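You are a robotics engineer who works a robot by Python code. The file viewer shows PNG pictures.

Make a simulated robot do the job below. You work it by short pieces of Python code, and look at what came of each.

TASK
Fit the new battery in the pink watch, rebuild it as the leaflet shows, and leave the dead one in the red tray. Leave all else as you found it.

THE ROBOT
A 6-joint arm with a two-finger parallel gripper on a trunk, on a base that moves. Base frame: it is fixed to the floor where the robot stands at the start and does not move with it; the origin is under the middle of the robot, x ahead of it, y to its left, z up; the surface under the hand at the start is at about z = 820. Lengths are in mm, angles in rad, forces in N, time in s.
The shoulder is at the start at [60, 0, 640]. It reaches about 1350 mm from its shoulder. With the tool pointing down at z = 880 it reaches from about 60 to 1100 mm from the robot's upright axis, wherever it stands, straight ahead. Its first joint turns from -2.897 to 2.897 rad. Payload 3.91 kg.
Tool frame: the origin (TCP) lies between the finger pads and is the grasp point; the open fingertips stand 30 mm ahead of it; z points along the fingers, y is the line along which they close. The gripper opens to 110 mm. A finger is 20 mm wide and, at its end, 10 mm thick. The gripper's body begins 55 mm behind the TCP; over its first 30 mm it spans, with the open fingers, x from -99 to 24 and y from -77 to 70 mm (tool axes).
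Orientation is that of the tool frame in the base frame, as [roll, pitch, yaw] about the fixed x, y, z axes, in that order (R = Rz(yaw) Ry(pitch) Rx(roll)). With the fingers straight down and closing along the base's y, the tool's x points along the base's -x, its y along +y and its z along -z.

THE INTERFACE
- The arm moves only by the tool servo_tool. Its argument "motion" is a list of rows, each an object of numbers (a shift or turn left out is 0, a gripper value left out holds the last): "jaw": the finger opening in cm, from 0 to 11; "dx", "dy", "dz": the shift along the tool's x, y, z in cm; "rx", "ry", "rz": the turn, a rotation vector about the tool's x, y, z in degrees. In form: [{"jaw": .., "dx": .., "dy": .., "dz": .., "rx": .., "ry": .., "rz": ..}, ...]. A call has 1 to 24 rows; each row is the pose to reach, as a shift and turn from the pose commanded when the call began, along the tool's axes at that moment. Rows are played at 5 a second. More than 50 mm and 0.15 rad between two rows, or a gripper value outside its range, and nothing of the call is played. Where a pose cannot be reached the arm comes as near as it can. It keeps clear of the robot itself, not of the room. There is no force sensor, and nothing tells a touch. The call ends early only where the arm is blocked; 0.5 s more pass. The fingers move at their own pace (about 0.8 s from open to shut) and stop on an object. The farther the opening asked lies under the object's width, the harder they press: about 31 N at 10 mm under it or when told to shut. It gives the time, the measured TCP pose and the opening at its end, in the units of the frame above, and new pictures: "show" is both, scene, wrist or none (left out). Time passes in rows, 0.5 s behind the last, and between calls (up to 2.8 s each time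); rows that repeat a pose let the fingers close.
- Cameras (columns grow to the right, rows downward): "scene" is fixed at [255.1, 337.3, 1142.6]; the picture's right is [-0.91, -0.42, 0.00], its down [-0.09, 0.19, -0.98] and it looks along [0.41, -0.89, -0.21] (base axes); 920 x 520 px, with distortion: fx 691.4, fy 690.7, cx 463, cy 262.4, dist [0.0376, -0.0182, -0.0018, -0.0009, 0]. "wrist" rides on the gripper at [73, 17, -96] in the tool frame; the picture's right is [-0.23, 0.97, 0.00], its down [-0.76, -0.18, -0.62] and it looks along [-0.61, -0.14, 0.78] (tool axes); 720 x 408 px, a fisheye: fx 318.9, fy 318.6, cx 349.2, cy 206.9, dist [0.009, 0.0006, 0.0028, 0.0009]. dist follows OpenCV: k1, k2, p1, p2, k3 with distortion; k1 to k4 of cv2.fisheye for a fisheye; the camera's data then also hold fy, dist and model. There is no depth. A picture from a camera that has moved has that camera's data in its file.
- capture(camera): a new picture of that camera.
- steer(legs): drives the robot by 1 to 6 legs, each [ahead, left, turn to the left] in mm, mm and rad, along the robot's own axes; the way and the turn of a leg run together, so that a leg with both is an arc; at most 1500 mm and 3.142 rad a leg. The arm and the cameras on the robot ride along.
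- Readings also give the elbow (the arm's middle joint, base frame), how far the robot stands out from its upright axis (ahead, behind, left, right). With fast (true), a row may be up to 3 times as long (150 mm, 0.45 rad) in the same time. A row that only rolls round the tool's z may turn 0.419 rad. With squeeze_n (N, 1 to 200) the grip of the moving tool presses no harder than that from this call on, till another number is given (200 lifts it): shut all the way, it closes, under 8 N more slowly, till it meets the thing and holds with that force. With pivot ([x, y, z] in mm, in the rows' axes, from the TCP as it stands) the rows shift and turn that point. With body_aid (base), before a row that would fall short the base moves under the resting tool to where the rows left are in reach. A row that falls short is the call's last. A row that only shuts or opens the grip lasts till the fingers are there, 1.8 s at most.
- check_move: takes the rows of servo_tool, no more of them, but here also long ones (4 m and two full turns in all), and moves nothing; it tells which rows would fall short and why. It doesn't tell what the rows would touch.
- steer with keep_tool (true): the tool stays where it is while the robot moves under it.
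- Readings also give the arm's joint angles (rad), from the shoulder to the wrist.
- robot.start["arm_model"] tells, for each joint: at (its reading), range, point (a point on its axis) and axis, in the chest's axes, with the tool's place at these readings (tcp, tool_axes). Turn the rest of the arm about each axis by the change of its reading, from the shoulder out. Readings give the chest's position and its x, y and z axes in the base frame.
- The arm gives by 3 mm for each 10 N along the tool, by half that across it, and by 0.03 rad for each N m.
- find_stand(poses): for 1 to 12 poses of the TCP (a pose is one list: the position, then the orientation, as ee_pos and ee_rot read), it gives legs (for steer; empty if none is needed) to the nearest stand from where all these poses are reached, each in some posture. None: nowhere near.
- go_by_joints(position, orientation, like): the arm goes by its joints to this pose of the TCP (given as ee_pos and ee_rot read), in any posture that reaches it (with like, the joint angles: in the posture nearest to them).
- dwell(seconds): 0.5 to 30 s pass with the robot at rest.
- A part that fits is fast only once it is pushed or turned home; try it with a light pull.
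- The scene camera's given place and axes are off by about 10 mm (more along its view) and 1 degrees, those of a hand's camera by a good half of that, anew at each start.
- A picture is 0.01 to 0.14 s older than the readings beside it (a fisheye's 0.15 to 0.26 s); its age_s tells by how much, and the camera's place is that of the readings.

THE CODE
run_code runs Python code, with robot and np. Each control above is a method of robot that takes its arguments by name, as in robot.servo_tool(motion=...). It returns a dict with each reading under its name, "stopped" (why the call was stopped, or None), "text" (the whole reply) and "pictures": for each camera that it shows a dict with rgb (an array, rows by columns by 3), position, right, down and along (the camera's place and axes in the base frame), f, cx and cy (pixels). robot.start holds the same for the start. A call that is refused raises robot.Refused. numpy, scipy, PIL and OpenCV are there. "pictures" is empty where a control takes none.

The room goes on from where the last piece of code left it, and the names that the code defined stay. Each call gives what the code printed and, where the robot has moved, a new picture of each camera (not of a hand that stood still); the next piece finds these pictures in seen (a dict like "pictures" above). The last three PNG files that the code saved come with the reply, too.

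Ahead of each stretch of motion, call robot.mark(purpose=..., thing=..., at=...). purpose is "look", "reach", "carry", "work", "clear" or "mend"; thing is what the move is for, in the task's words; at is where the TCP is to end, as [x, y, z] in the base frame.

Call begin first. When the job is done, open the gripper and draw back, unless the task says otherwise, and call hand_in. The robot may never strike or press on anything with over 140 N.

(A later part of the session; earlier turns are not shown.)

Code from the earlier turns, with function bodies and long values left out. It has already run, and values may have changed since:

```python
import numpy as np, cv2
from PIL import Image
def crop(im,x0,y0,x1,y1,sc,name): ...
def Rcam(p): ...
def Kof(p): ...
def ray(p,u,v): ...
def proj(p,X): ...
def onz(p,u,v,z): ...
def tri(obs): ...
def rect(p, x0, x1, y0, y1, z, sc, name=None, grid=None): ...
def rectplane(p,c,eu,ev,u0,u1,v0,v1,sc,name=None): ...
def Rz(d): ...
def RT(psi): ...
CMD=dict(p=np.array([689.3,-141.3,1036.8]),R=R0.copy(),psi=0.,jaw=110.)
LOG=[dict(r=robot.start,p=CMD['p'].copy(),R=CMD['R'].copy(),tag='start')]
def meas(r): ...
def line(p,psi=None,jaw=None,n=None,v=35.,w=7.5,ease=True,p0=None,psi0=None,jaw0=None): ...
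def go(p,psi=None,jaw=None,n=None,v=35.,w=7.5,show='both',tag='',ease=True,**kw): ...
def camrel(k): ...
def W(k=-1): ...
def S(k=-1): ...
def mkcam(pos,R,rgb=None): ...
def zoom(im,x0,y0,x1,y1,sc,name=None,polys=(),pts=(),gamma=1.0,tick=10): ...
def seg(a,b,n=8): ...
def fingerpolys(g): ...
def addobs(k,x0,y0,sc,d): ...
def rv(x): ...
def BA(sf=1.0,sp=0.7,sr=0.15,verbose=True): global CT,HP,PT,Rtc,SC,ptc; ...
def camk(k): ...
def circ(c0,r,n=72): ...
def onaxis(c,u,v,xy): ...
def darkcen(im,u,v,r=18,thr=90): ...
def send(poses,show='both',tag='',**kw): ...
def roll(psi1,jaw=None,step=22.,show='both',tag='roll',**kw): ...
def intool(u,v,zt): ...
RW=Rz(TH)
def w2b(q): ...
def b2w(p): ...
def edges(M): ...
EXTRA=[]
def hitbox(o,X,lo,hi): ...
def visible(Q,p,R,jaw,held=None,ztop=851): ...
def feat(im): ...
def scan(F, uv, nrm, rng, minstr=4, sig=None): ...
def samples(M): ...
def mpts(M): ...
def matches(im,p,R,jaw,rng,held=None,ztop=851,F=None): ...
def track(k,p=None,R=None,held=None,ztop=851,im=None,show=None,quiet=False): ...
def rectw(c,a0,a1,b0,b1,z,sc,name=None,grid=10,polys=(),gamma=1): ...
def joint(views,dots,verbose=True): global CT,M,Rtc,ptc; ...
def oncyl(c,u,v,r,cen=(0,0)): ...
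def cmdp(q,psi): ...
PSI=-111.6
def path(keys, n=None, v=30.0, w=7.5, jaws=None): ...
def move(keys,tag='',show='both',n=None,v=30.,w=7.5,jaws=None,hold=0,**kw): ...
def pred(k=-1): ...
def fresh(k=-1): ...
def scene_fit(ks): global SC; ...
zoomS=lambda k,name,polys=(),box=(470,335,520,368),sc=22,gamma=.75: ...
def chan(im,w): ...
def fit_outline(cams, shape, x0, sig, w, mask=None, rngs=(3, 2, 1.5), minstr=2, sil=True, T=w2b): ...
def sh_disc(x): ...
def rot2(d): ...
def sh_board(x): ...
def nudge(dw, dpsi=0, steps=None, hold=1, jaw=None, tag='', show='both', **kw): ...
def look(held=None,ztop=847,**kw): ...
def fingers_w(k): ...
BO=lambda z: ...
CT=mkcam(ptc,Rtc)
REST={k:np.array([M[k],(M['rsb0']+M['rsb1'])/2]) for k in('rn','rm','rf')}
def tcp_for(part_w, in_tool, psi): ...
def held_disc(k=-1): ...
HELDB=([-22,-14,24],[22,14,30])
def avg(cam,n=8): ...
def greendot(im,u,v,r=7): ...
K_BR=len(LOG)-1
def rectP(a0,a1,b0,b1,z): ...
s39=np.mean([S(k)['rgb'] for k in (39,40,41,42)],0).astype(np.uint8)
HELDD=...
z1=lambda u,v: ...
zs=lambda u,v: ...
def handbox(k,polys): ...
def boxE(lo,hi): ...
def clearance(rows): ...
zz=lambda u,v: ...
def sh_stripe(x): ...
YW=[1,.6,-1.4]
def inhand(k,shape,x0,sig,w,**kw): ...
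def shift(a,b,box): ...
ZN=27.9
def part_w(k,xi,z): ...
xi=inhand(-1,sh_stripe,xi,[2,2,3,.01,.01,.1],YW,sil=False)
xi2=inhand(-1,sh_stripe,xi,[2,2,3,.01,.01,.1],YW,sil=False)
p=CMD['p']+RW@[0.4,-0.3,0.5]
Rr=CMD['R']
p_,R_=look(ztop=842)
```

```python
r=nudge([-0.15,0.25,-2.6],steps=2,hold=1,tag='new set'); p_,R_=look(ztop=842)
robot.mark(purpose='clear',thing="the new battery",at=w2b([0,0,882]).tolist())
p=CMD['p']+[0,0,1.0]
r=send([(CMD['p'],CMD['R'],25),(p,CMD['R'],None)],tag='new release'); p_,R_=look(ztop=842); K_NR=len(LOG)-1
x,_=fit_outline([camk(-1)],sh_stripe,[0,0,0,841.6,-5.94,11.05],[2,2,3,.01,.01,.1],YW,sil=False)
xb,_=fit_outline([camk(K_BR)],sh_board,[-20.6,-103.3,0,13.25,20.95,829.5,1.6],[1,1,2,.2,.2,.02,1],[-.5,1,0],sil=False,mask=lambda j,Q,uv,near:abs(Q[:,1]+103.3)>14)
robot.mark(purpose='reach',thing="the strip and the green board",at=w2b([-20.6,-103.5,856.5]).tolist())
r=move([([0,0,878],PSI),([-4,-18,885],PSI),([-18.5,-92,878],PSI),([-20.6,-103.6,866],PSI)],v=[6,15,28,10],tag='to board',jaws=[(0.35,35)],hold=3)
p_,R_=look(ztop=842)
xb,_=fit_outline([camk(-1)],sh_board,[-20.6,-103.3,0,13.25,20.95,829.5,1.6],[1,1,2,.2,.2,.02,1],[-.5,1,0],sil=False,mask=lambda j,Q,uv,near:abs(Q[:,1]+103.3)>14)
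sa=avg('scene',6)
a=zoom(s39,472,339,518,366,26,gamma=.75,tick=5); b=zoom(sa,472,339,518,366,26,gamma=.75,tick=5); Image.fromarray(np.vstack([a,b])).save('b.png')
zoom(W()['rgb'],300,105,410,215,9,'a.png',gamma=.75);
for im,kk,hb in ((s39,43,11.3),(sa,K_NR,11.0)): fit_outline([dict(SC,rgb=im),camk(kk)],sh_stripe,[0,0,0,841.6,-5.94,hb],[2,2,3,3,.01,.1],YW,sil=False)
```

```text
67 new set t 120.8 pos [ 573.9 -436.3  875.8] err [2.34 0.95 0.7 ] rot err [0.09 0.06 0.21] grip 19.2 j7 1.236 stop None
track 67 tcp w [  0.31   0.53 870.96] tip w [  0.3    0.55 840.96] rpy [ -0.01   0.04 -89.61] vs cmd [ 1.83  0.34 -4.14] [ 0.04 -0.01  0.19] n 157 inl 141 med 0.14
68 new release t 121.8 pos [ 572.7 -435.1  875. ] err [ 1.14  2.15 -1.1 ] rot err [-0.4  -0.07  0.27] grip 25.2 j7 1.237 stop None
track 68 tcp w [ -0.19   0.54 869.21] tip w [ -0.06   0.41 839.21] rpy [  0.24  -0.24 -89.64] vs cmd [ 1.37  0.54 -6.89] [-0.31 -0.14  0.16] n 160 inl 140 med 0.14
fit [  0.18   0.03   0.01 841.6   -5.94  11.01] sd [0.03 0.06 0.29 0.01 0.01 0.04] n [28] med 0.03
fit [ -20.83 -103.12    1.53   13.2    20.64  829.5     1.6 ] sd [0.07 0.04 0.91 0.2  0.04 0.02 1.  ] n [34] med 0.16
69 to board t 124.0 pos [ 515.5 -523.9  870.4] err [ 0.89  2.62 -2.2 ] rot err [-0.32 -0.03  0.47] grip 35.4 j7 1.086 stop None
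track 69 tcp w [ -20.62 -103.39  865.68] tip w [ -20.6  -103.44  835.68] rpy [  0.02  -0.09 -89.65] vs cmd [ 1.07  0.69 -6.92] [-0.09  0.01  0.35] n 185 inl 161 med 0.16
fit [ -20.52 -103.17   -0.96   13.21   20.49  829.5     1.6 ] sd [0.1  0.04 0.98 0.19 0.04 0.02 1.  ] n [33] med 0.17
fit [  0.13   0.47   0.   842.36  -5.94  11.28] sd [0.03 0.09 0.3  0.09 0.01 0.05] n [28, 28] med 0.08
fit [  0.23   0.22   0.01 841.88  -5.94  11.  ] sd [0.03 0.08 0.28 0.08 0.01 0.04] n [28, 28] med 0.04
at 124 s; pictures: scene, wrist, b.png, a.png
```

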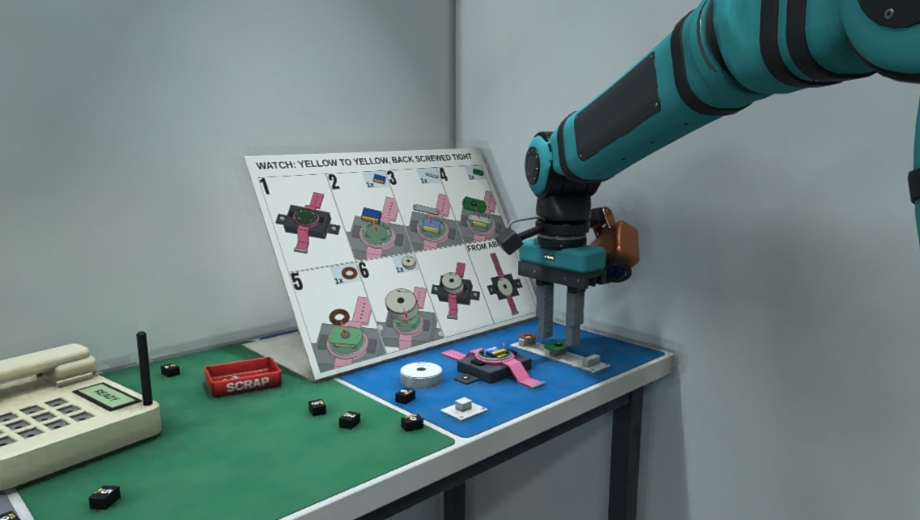

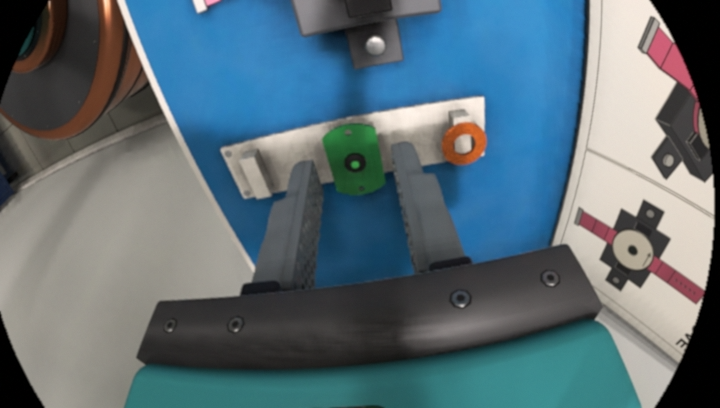

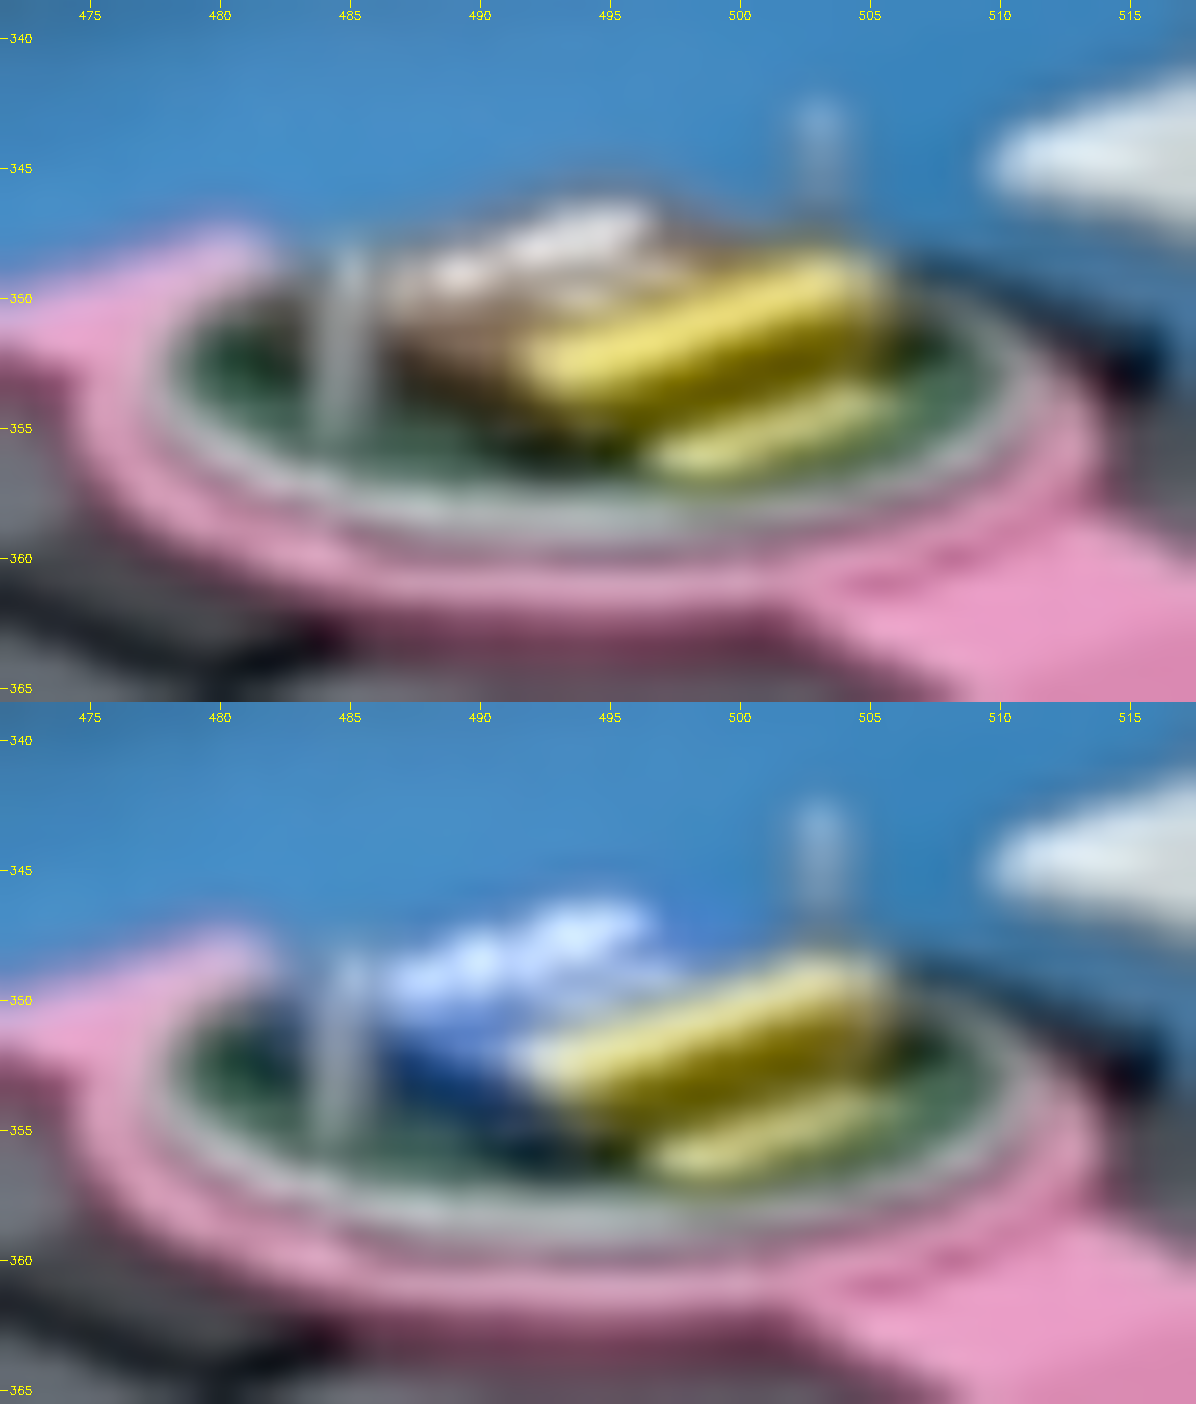

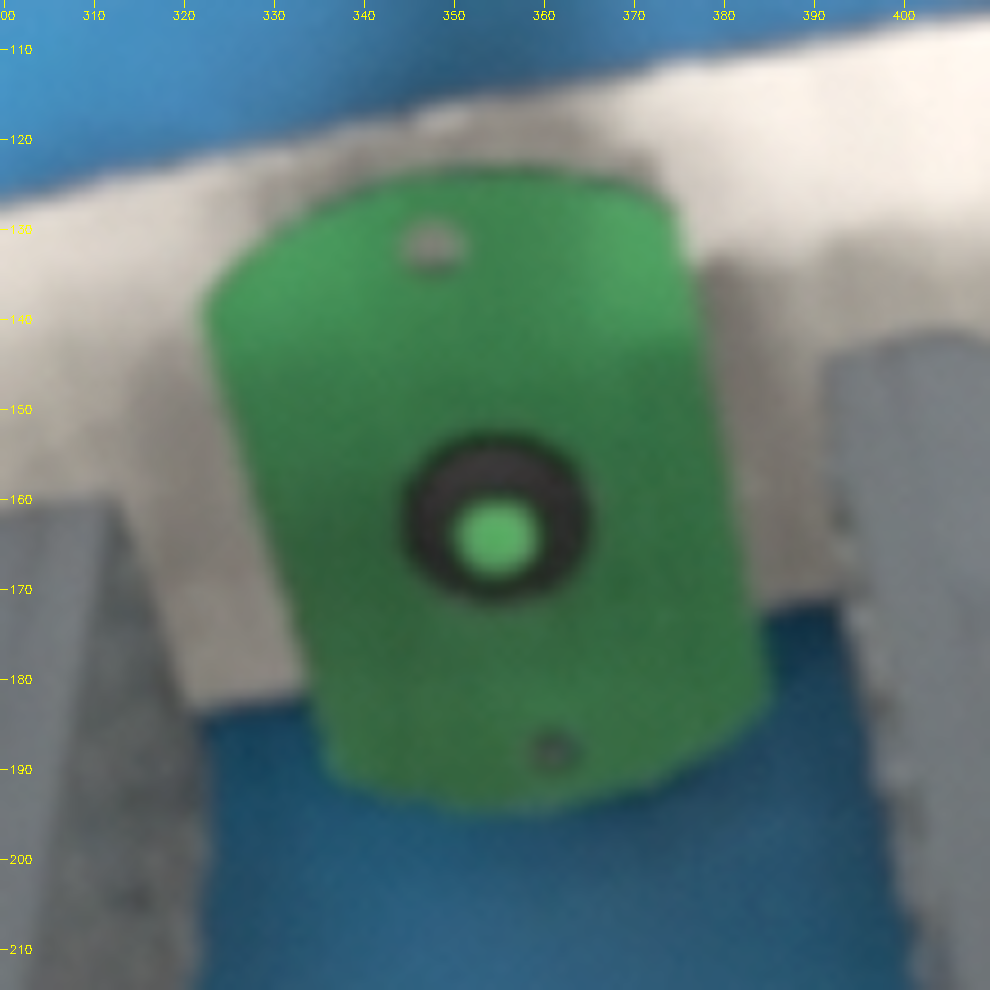

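```python
r=nudge([0,-0.1,-9.1],dpsi=-0.3,steps=3,hold=3,tag='board down2'); p_,R_=look(ztop=842)
r=send([(CMD['p'],CMD['R'],0)],tag='board grip2'); p_,R_=look(ztop=842,held=HELDB); K_BG2=len(LOG)-1
print(greendot(W()['rgb'],355,174).round(2))
robot.mark(purpose='carry',thing="the strip and the green board",at=w2b([0,-0.4,871.6]).tolist())
r=send([(CMD['p']+[0,0,z],CMD['R'],None) for z in (1.5,4,8,13,19)],tag='board up2'); p_,R_=look(ztop=842,held=HELDB)
print(greendot(W()['rgb'],355,174).round(2))
sa=avg('scene',6); zoom(sa,535,320,585,362,22,'b.png',gamma=.75,tick=5); zoom(avg('wrist',4),300,95,410,215,9,'a.png',gamma=.75);
```

```text
70 board down2 t 125.4 pos [ 515.4 -525.1  863.5] err [0.83 1.51 0.  ] rot err [-0.09  0.07  0.2 ] grip 35.4 j7 1.094 stop None
track 70 tcp w [ -20.06 -103.47  857.66] tip w [ -20.05 -103.52  827.66] rpy [  0.    -0.1  -90.13] vs cmd [ 1.6   0.51 -5.84] [-0.09  0.03  0.17] n 182 inl 162 med 0.18
71 board grip2 t 126.6 pos [ 516.3 -524.3  863.2] err [ 1.73  2.31 -0.3 ] rot err [0.01 0.03 0.2 ] grip 25.4 j7 1.094 stop None
track 71 tcp w [ -19.88 -103.88  857.19] tip w [ -19.8  -103.74  827.19] rpy [  0.15   0.26 -90.13] vs cmd [ 1.62  0.06 -6.31] [ 0.19 -0.24  0.17] n 185 inl 170 med 0.14
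[355.15 172.61]
72 board up2 t 127.9 pos [ 515.7 -526.5  879.9] err [ 1.13  0.11 -2.6 ] rot err [-0.09  0.07  0.2 ] grip 25.4 j7 1.093 stop None
track 72 tcp w [ -20.52 -104.2   873.32] tip w [ -20.58 -104.18  843.32] rpy [ -0.11   0.05 -90.13] vs cmd [ 0.9  -0.   -9.18] [0.09 0.08 0.17] n 191 inl 169 med 0.14
[355.2 172.6]
at 128 s; pictures: scene, wrist, b.png, a.png
```

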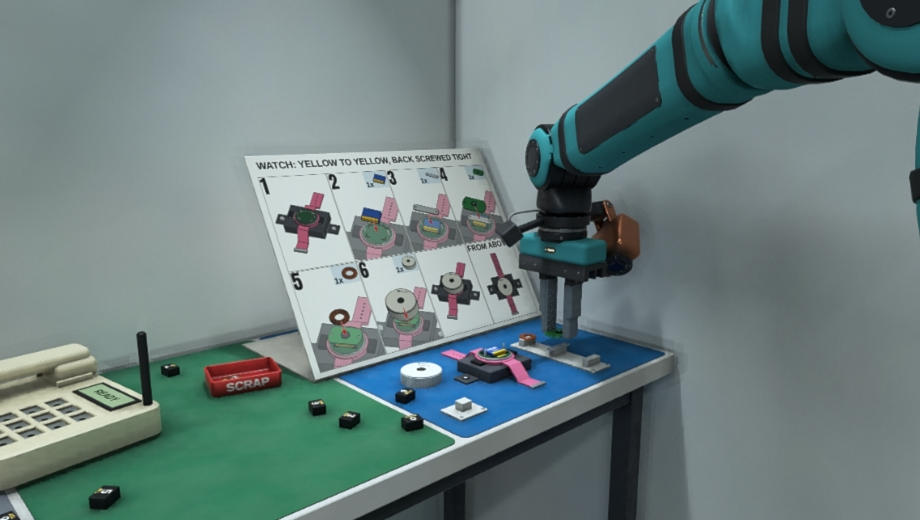

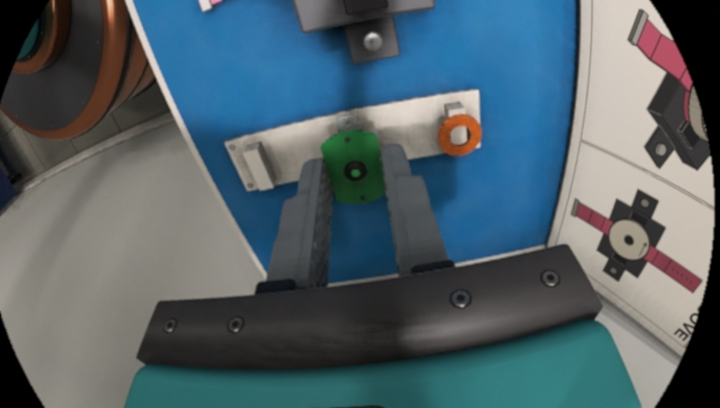

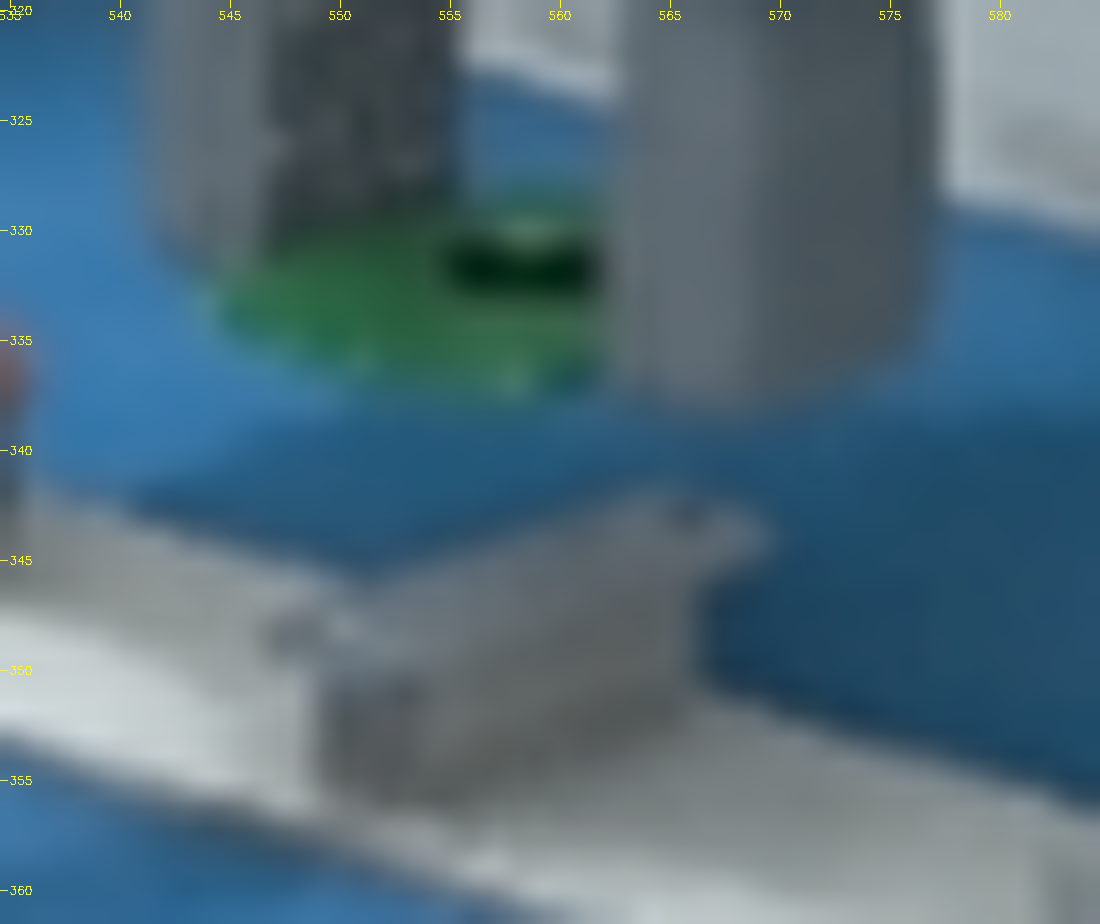

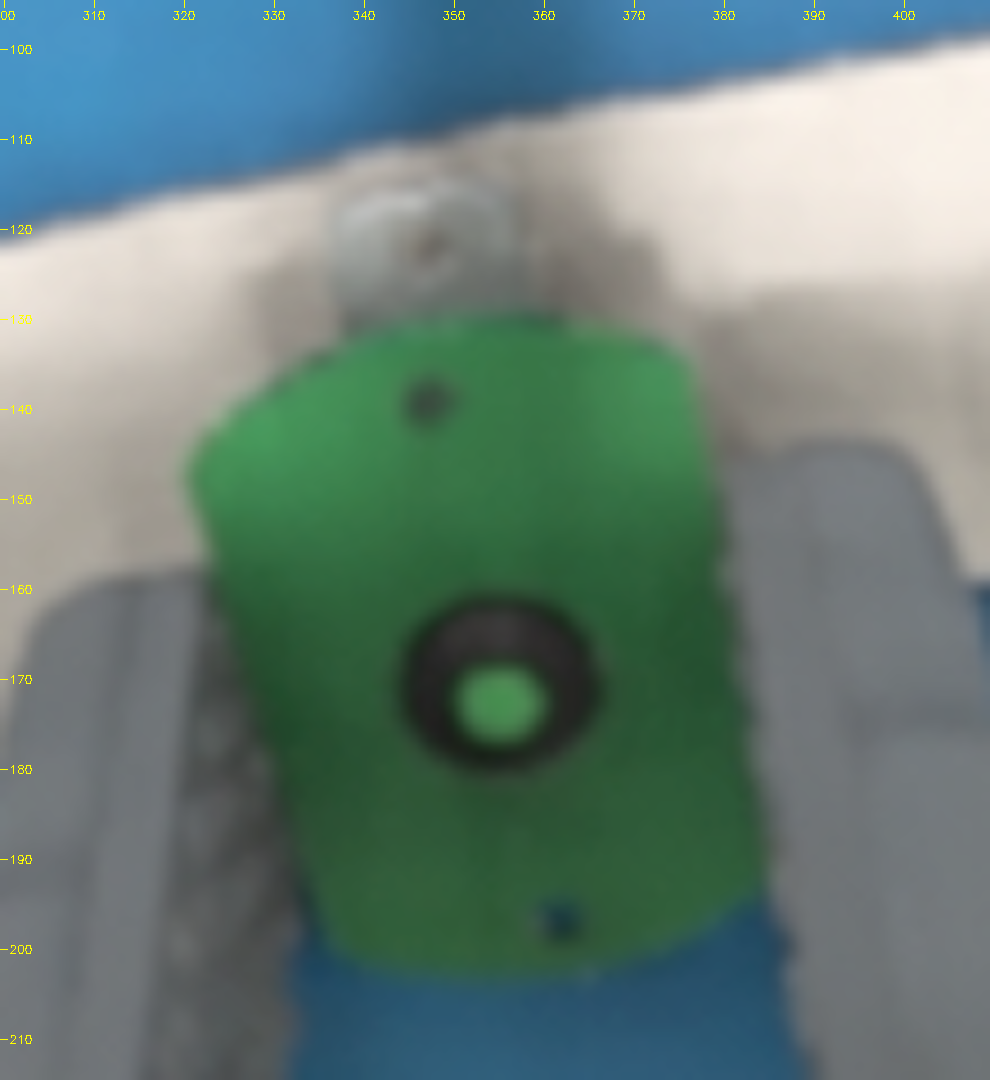

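```python
q=np.array([REST['rn'][0],REST['rn'][1]-0.5])
robot.mark(purpose='carry',thing="the green board",at=w2b([*q,856]).tolist())
r=move([([-34,-104,876],PSI),([q[0]+4,q[1],870],PSI),([*q,862],PSI),([*q,857],PSI),([*q,854.8],PSI)],v=[14,22,9,4,2],tag='board to near',hold=2)
p_,R_=look(ztop=842,held=HELDB); print(greendot(W()['rgb'],355,174).round(2))
zoom(avg('wrist',4),410,90,520,200,9,'a.png',gamma=.9);
```

```text
73 board to near t 129.8 pos [ 464.9 -504.4  861.8] err [1.39 1.85 0.4 ] rot err [-0.12  0.01 -0.1 ] grip 25.4 j7 1.054 stop None
track 73 tcp w [ -75.95 -103.24  856.14] tip w [ -76.08 -103.31  826.15] rpy [ -0.24  -0.13 -90.18] vs cmd [ 0.78  0.93 -5.26] [-0.03  0.27 -0.18] n 142 inl 130 med 0.11
[355.23 172.67]
at 130 s; pictures: scene, wrist, a.png
```

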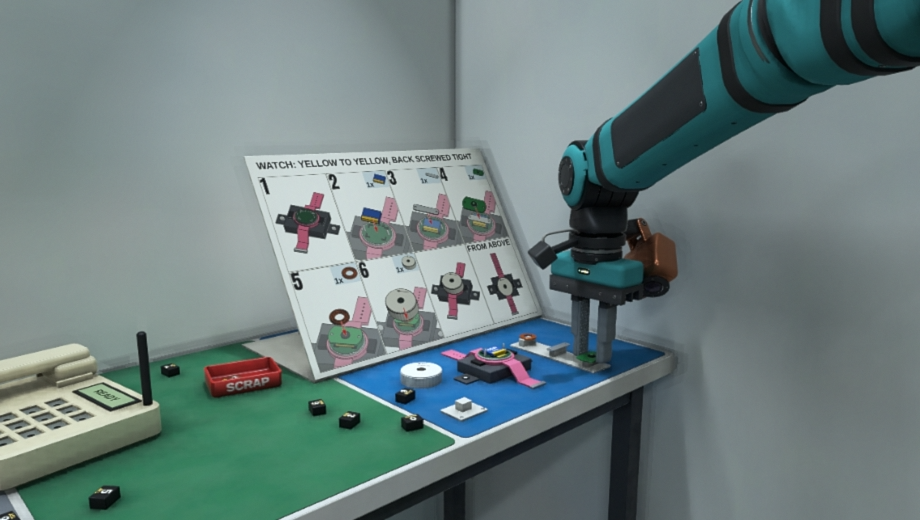

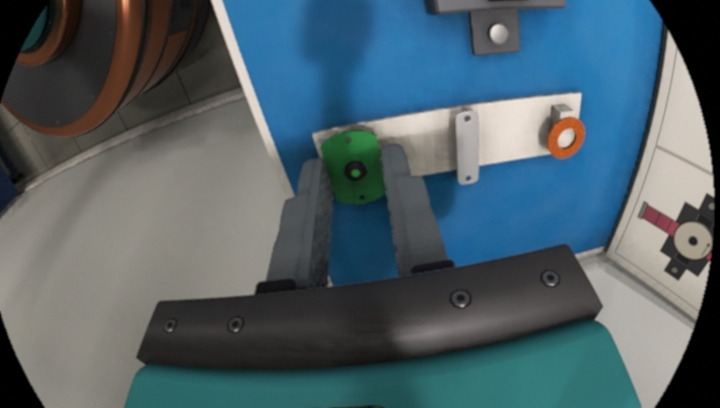

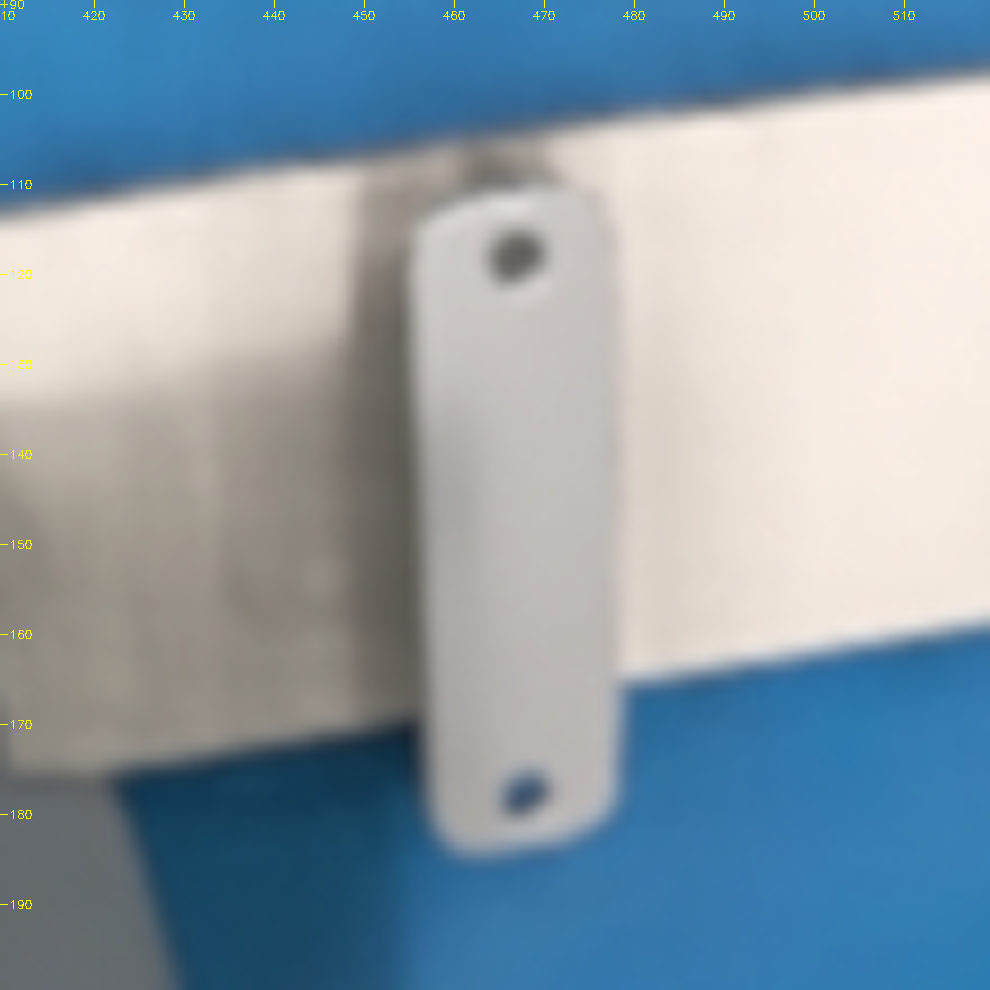

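```python
robot.mark(purpose='clear',thing="the green board",at=w2b([-75.7,-103.5,866]).tolist())
p=CMD['p']+[0,0,1.2]
r=send([(p,CMD['R'],None),(p,CMD['R'],34)],tag='board release2'); p_,R_=look(ztop=842,held=HELDB); K_BR2=len(LOG)-1
def holecen(im,u,v,r=5.5,w=(1,1,1)):
    g=im.astype(float)@np.array(w,float); y,x=np.mgrid[:g.shape[0],:g.shape[1]]
    for i in range(3):
        m=((x-u)**2+(y-v)**2<r*r); hi=np.percentile(g[m],80); lo=g[m].min(); ww=np.clip((hi-(hi-lo)*.25-g)/((hi-lo)*.5),0,1)*m; u,v=(ww*x).sum()/ww.sum(),(ww*y).sum()/ww.sum()
    return np.array([u,v])
c=camk(73); H=[b2w(onz(c,*holecen(c['rgb'],*uv),827.0)) for uv in ((466.5,117.5),(467.5,177.3))]; print(np.round(H,2)); SCEN=np.mean(H,0); print(SCEN,np.degrees(np.arctan2(-(H[0]-H[1])[0],(H[0]-H[1])[1])))
robot.mark(purpose='reach',thing="the strip",at=w2b([*SCEN[:2],855.7]).tolist())
r=move([([-75.7,-103.5,864],PSI),([-64,-103.5,871],PSI),([SCEN[0]-5,SCEN[1],868],PSI),([*SCEN[:2],862],PSI)],v=[7,13,22,6],tag='to strip',jaws=[(0.45,20)],hold=4)
p_,R_=look(ztop=842)
wa=avg('wrist',4); zoom(wa,300,105,410,215,9,'a.png',gamma=.9);
```

```text
74 board release2 t 130.5 pos [ 465.1 -503.4  861.4] err [ 1.59  2.85 -1.2 ] rot err [0.09 0.06 0.41] grip 34.0 j7 1.045 stop None
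track 74 tcp w [ -75.36 -103.42  855.03] tip w [ -75.54 -103.46  825.03] rpy [ -0.33  -0.07 -89.77] vs cmd [ 1.26  0.55 -7.57] [0.06 0.33 0.23] n 140 inl 125 med 0.13
[[ -20.45  -86.35  827.  ]
 [ -20.71 -119.93  827.  ]]
[ -20.57710182 -103.13655075  827.        ] -0.44699665942950545
75 to strip t 132.7 pos [ 516.6 -524.   869.3] err [1.8 2.1 0.7] rot err [ 0.16 -0.22  0.35] grip 22.1 j7 1.084 stop None
track 75 tcp w [ -20.66 -102.54  862.72] tip w [ -20.5  -102.51  832.72] rpy [  0.31   0.06 -89.59] vs cmd [ 1.15  1.08 -5.88] [-0.06 -0.31  0.41] n 165 inl 134 med 0.17
at 133 s; pictures: scene, wrist, a.png
```

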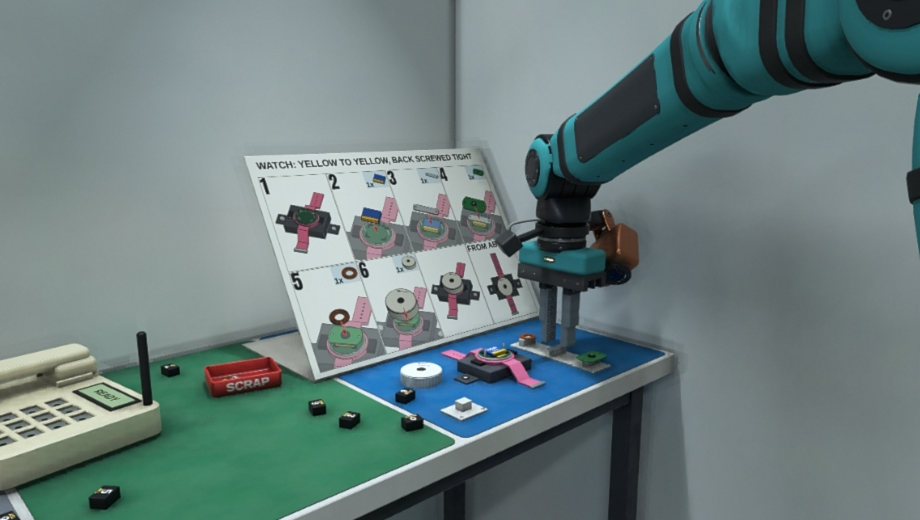

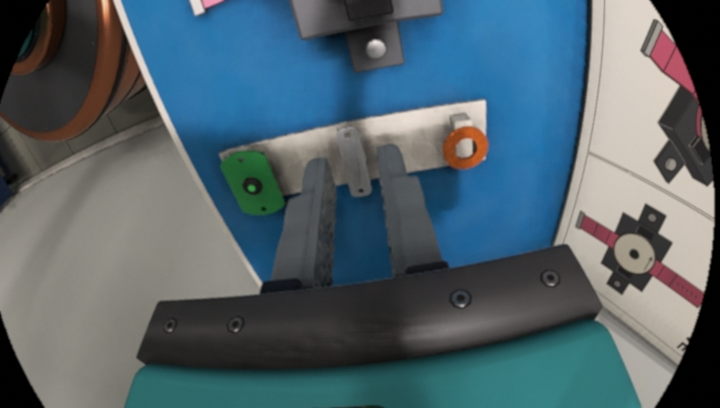

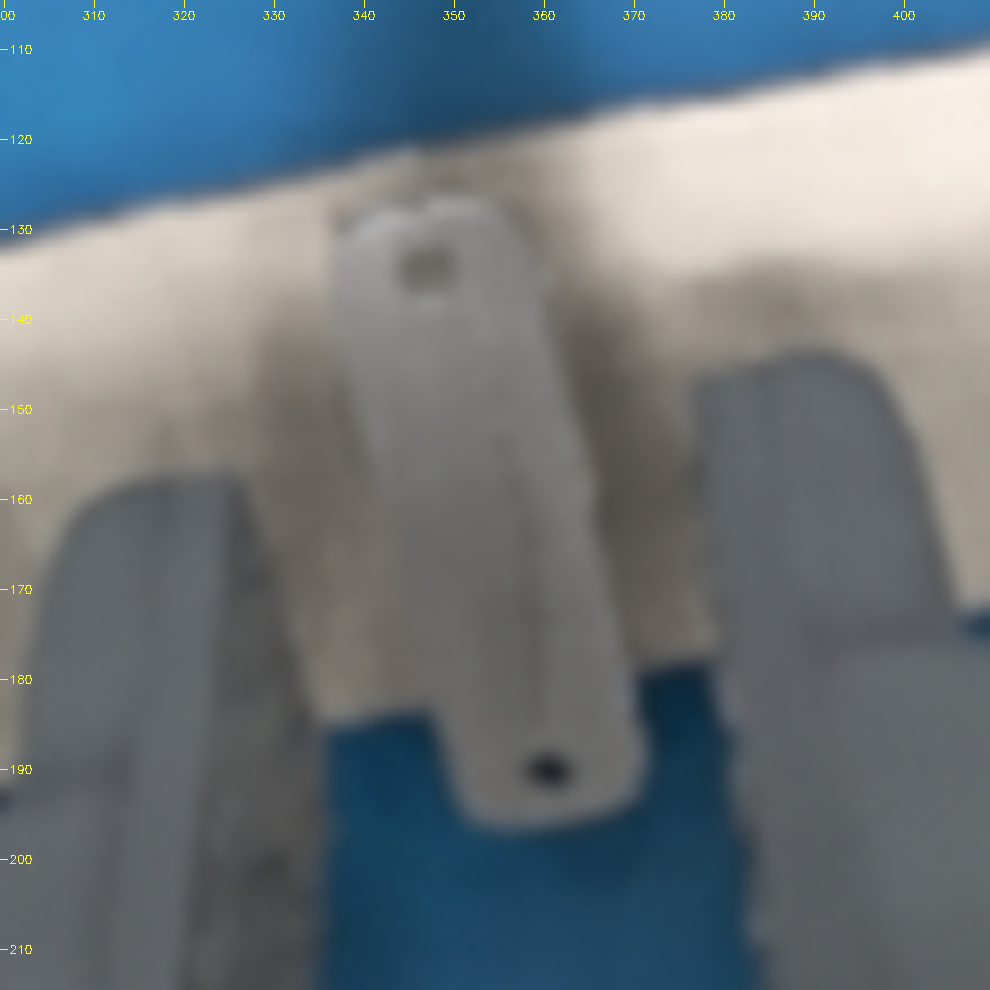

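```python
r=nudge([-0.05,-0.2,-6.8],dpsi=-0.3,steps=3,hold=4,tag='strip down'); p_,R_=look(ztop=842)
c=camk(-1); 
def strip_holes(k,zc,guess,im=None):
    c=camk(k); im=c['rgb'] if im is None else im; H=[]
    for s in(1,-1):
        uv=proj(c,w2b([guess[0],guess[1]+s*16.7,zc])); H.append(b2w(onz(c,*holecen(im,*uv),zc)))
    H=np.array(H); print('holes',H.round(2).tolist(),'centre',H.mean(0).round(2),'yaw',np.degrees(np.arctan2(-(H[0]-H[1])[0],(H[0]-H[1])[1])).round(2)); return H
strip_holes(-1,827.0,SCEN);
```

```text
76 strip down t 134.1 pos [ 515.8 -524.9  860.3] err [ 1.12  1.37 -1.5 ] rot err [-0.09 -0.06  0.25] grip 20.2 j7 1.089 stop None
track 76 tcp w [ -20.37 -103.48  855.14] tip w [ -20.2  -103.41  825.14] rpy [  0.31   0.12 -89.97] vs cmd [ 1.2   0.27 -6.66] [-0.   -0.33  0.33] n 160 inl 130 med 0.2
holes [[-20.62, -86.21, 827.0], [-21.21, -119.74, 827.0]] centre [ -20.92 -102.98  827.  ] yaw -1.0
at 134 s; pictures: scene, wrist
```

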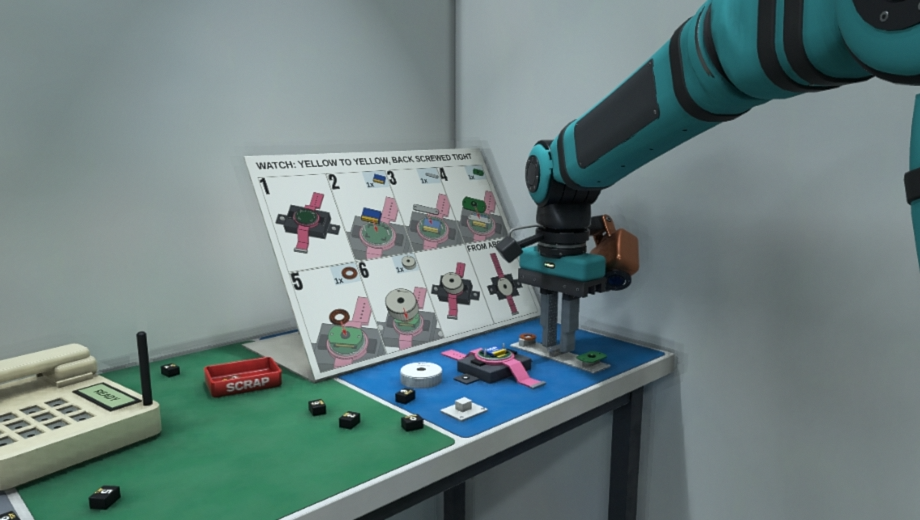

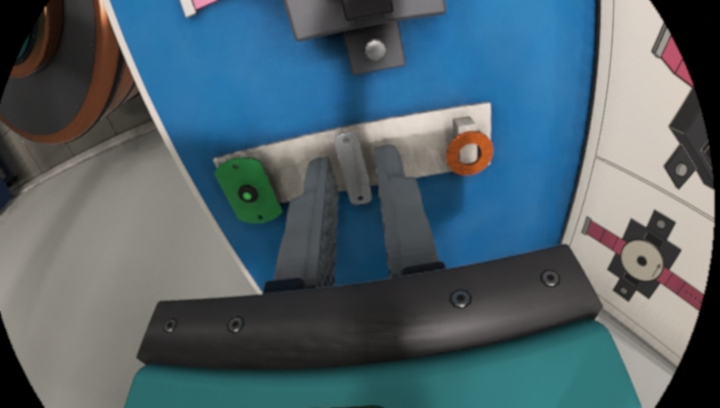

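```python
EXTRA[:]=[([-90,-125,826.5],[-62,-82,830]),([22,-118,826.5],[49,-91,829]),([-27.5,-125,826.5],[-14,-82,829])]
p=CMD['p']+RW@[-0.2,0,0.35]
r=send([(p,CMD['R'],None),(p,CMD['R'],0)],tag='strip grip'); p_,R_=look(ztop=842); K_SG=len(LOG)-1
H=strip_holes(-1,827.0,SCEN)
HT=(w2b(H)-p_)@R_; print('holes in tool',HT.round(2))
zoom(W()['rgb'],300,105,410,215,9,'a.png',gamma=.9);
```

```text
77 strip grip t 135.2 pos [ 515.8 -525.3  860.4] err [ 1.3   0.89 -1.75] rot err [-0.07 -0.01  0.25] grip 10.4 j7 1.089 stop None
track 77 tcp w [ -20.22 -103.85  855.16] tip w [ -20.16 -103.78  825.16] rpy [  0.12   0.12 -89.95] vs cmd [ 1.39 -0.2  -6.99] [ 0.07 -0.16  0.35] n 140 inl 125 med 0.17
holes [[-19.7, -86.41, 827.0], [-20.11, -119.47, 827.0]] centre [ -19.9  -102.94  827.  ] yaw -0.7
holes in tool [[ 17.38   0.48  28.2 ]
 [-15.69   0.05  28.13]]
at 135 s; pictures: scene, wrist, a.png
```

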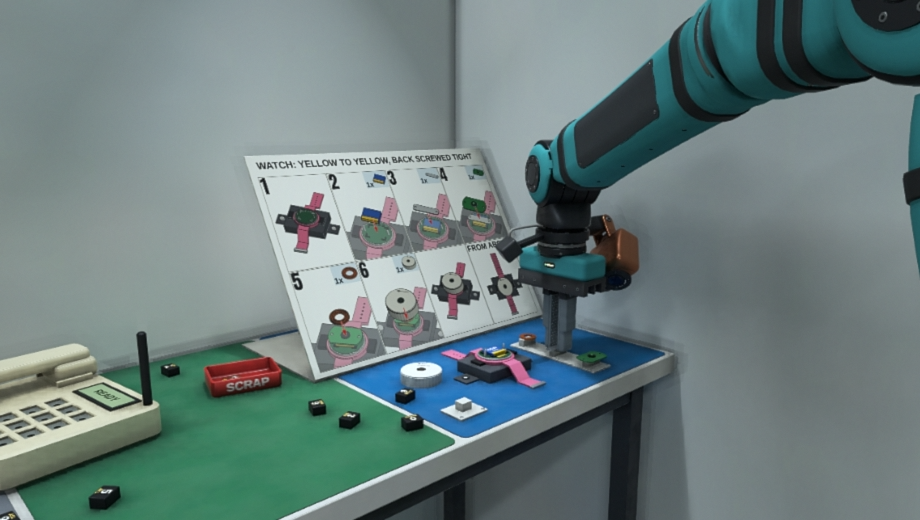

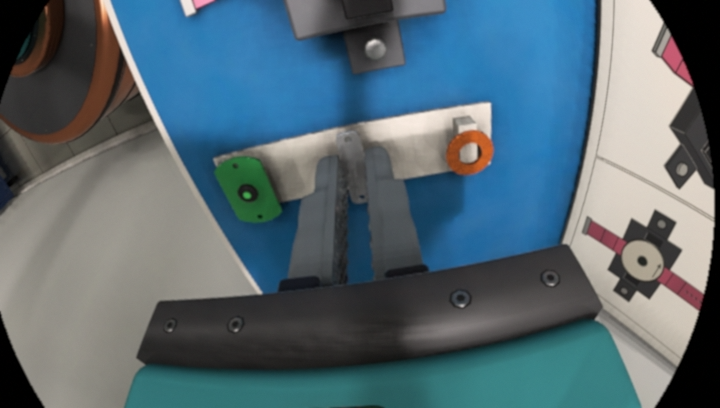

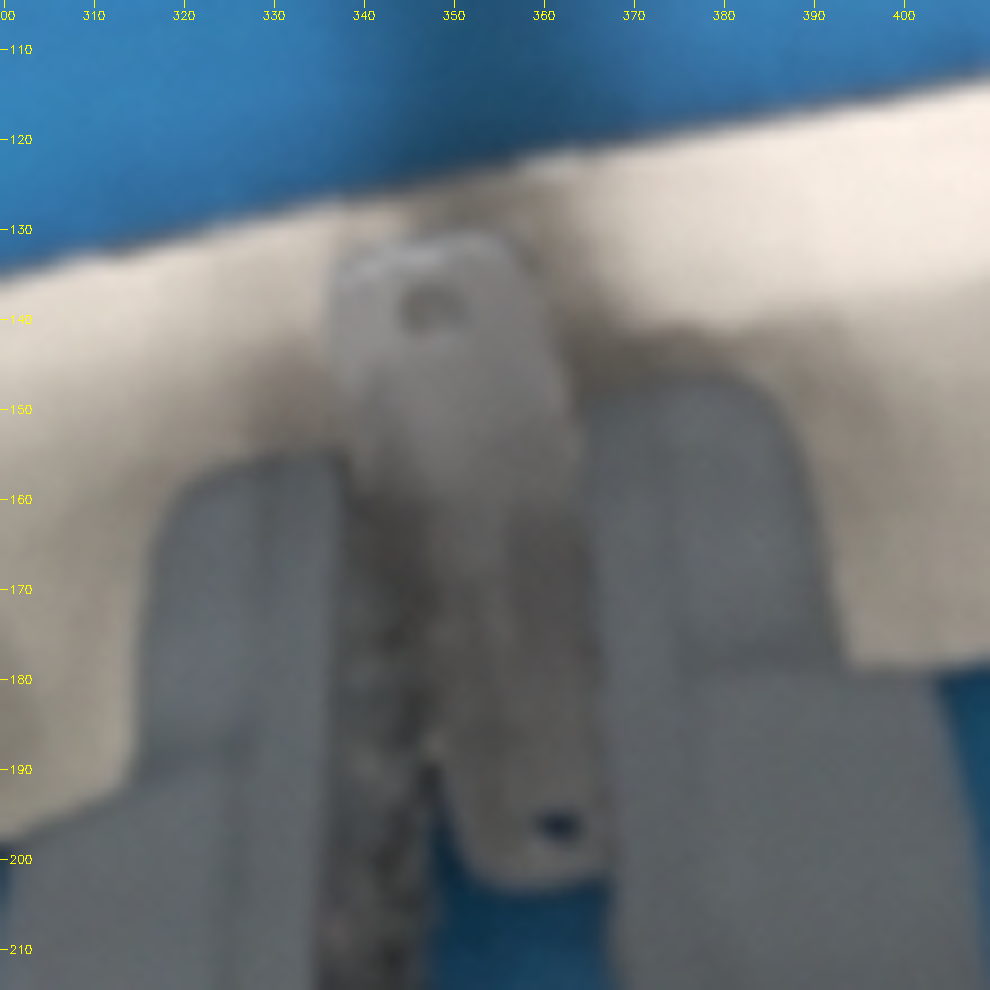

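```python
OFF=np.array([1.75,0.6,-6.7])
q=np.array([-0.2,-0.75])
robot.mark(purpose='carry',thing="the strip",at=w2b([*q,871.6]).tolist())
r=move([([-20.3,-103.7,862],PSI),([-17,-88,880],PSI),([q[0]-2,q[1]-10,885],PSI),([*q,881],PSI),([*q,877.7],PSI)],v=[5,16,26,8,3],tag='strip over',hold=5)
EXTRA.pop()
HELDS=([-22,-7,26],[22,7,30])
p_,R_=look(ztop=842,held=HELDS)
wa=avg('wrist',6); c=camk(-1)
def pinpolys(c,z0=837.5,z1=846): return [proj(c,w2b(seg([0,s*16.5+.1,z0],[0,s*16.5+.1,z1]))) for s in(1,-1)]
a=zoom(wa,325,115,385,215,12,gamma=.8); b=zoom(wa,325,115,385,215,12,gamma=.8,polys=pinpolys(c),pts=proj(CT,HT)); Image.fromarray(np.hstack([a,b])).save('a.png')
print('holes now',b2w(p_+HT@R_.T).round(2))
zoomS(-1,'b.png',box=(470,332,520,365));
```

```text
78 strip over t 138.1 pos [ 571.5 -437.9  882.7] err [ 0.31  0.4  -1.7 ] rot err [ 0.04 -0.05 -0.05] grip 10.4 j7 1.239 stop None
track 78 tcp w [  0.26  -0.6  877.32] tip w [  0.32  -0.52 847.32] rpy [  0.12   0.15 -90.02] vs cmd [ 1.75  0.37 -7.08] [ 0.1  -0.17 -0.02] n 156 inl 139 med 0.13
holes now [[  0.8   16.86 849.17]
 [  0.36 -16.21 849.15]]
at 138 s; pictures: scene, wrist, a.png, b.png
```

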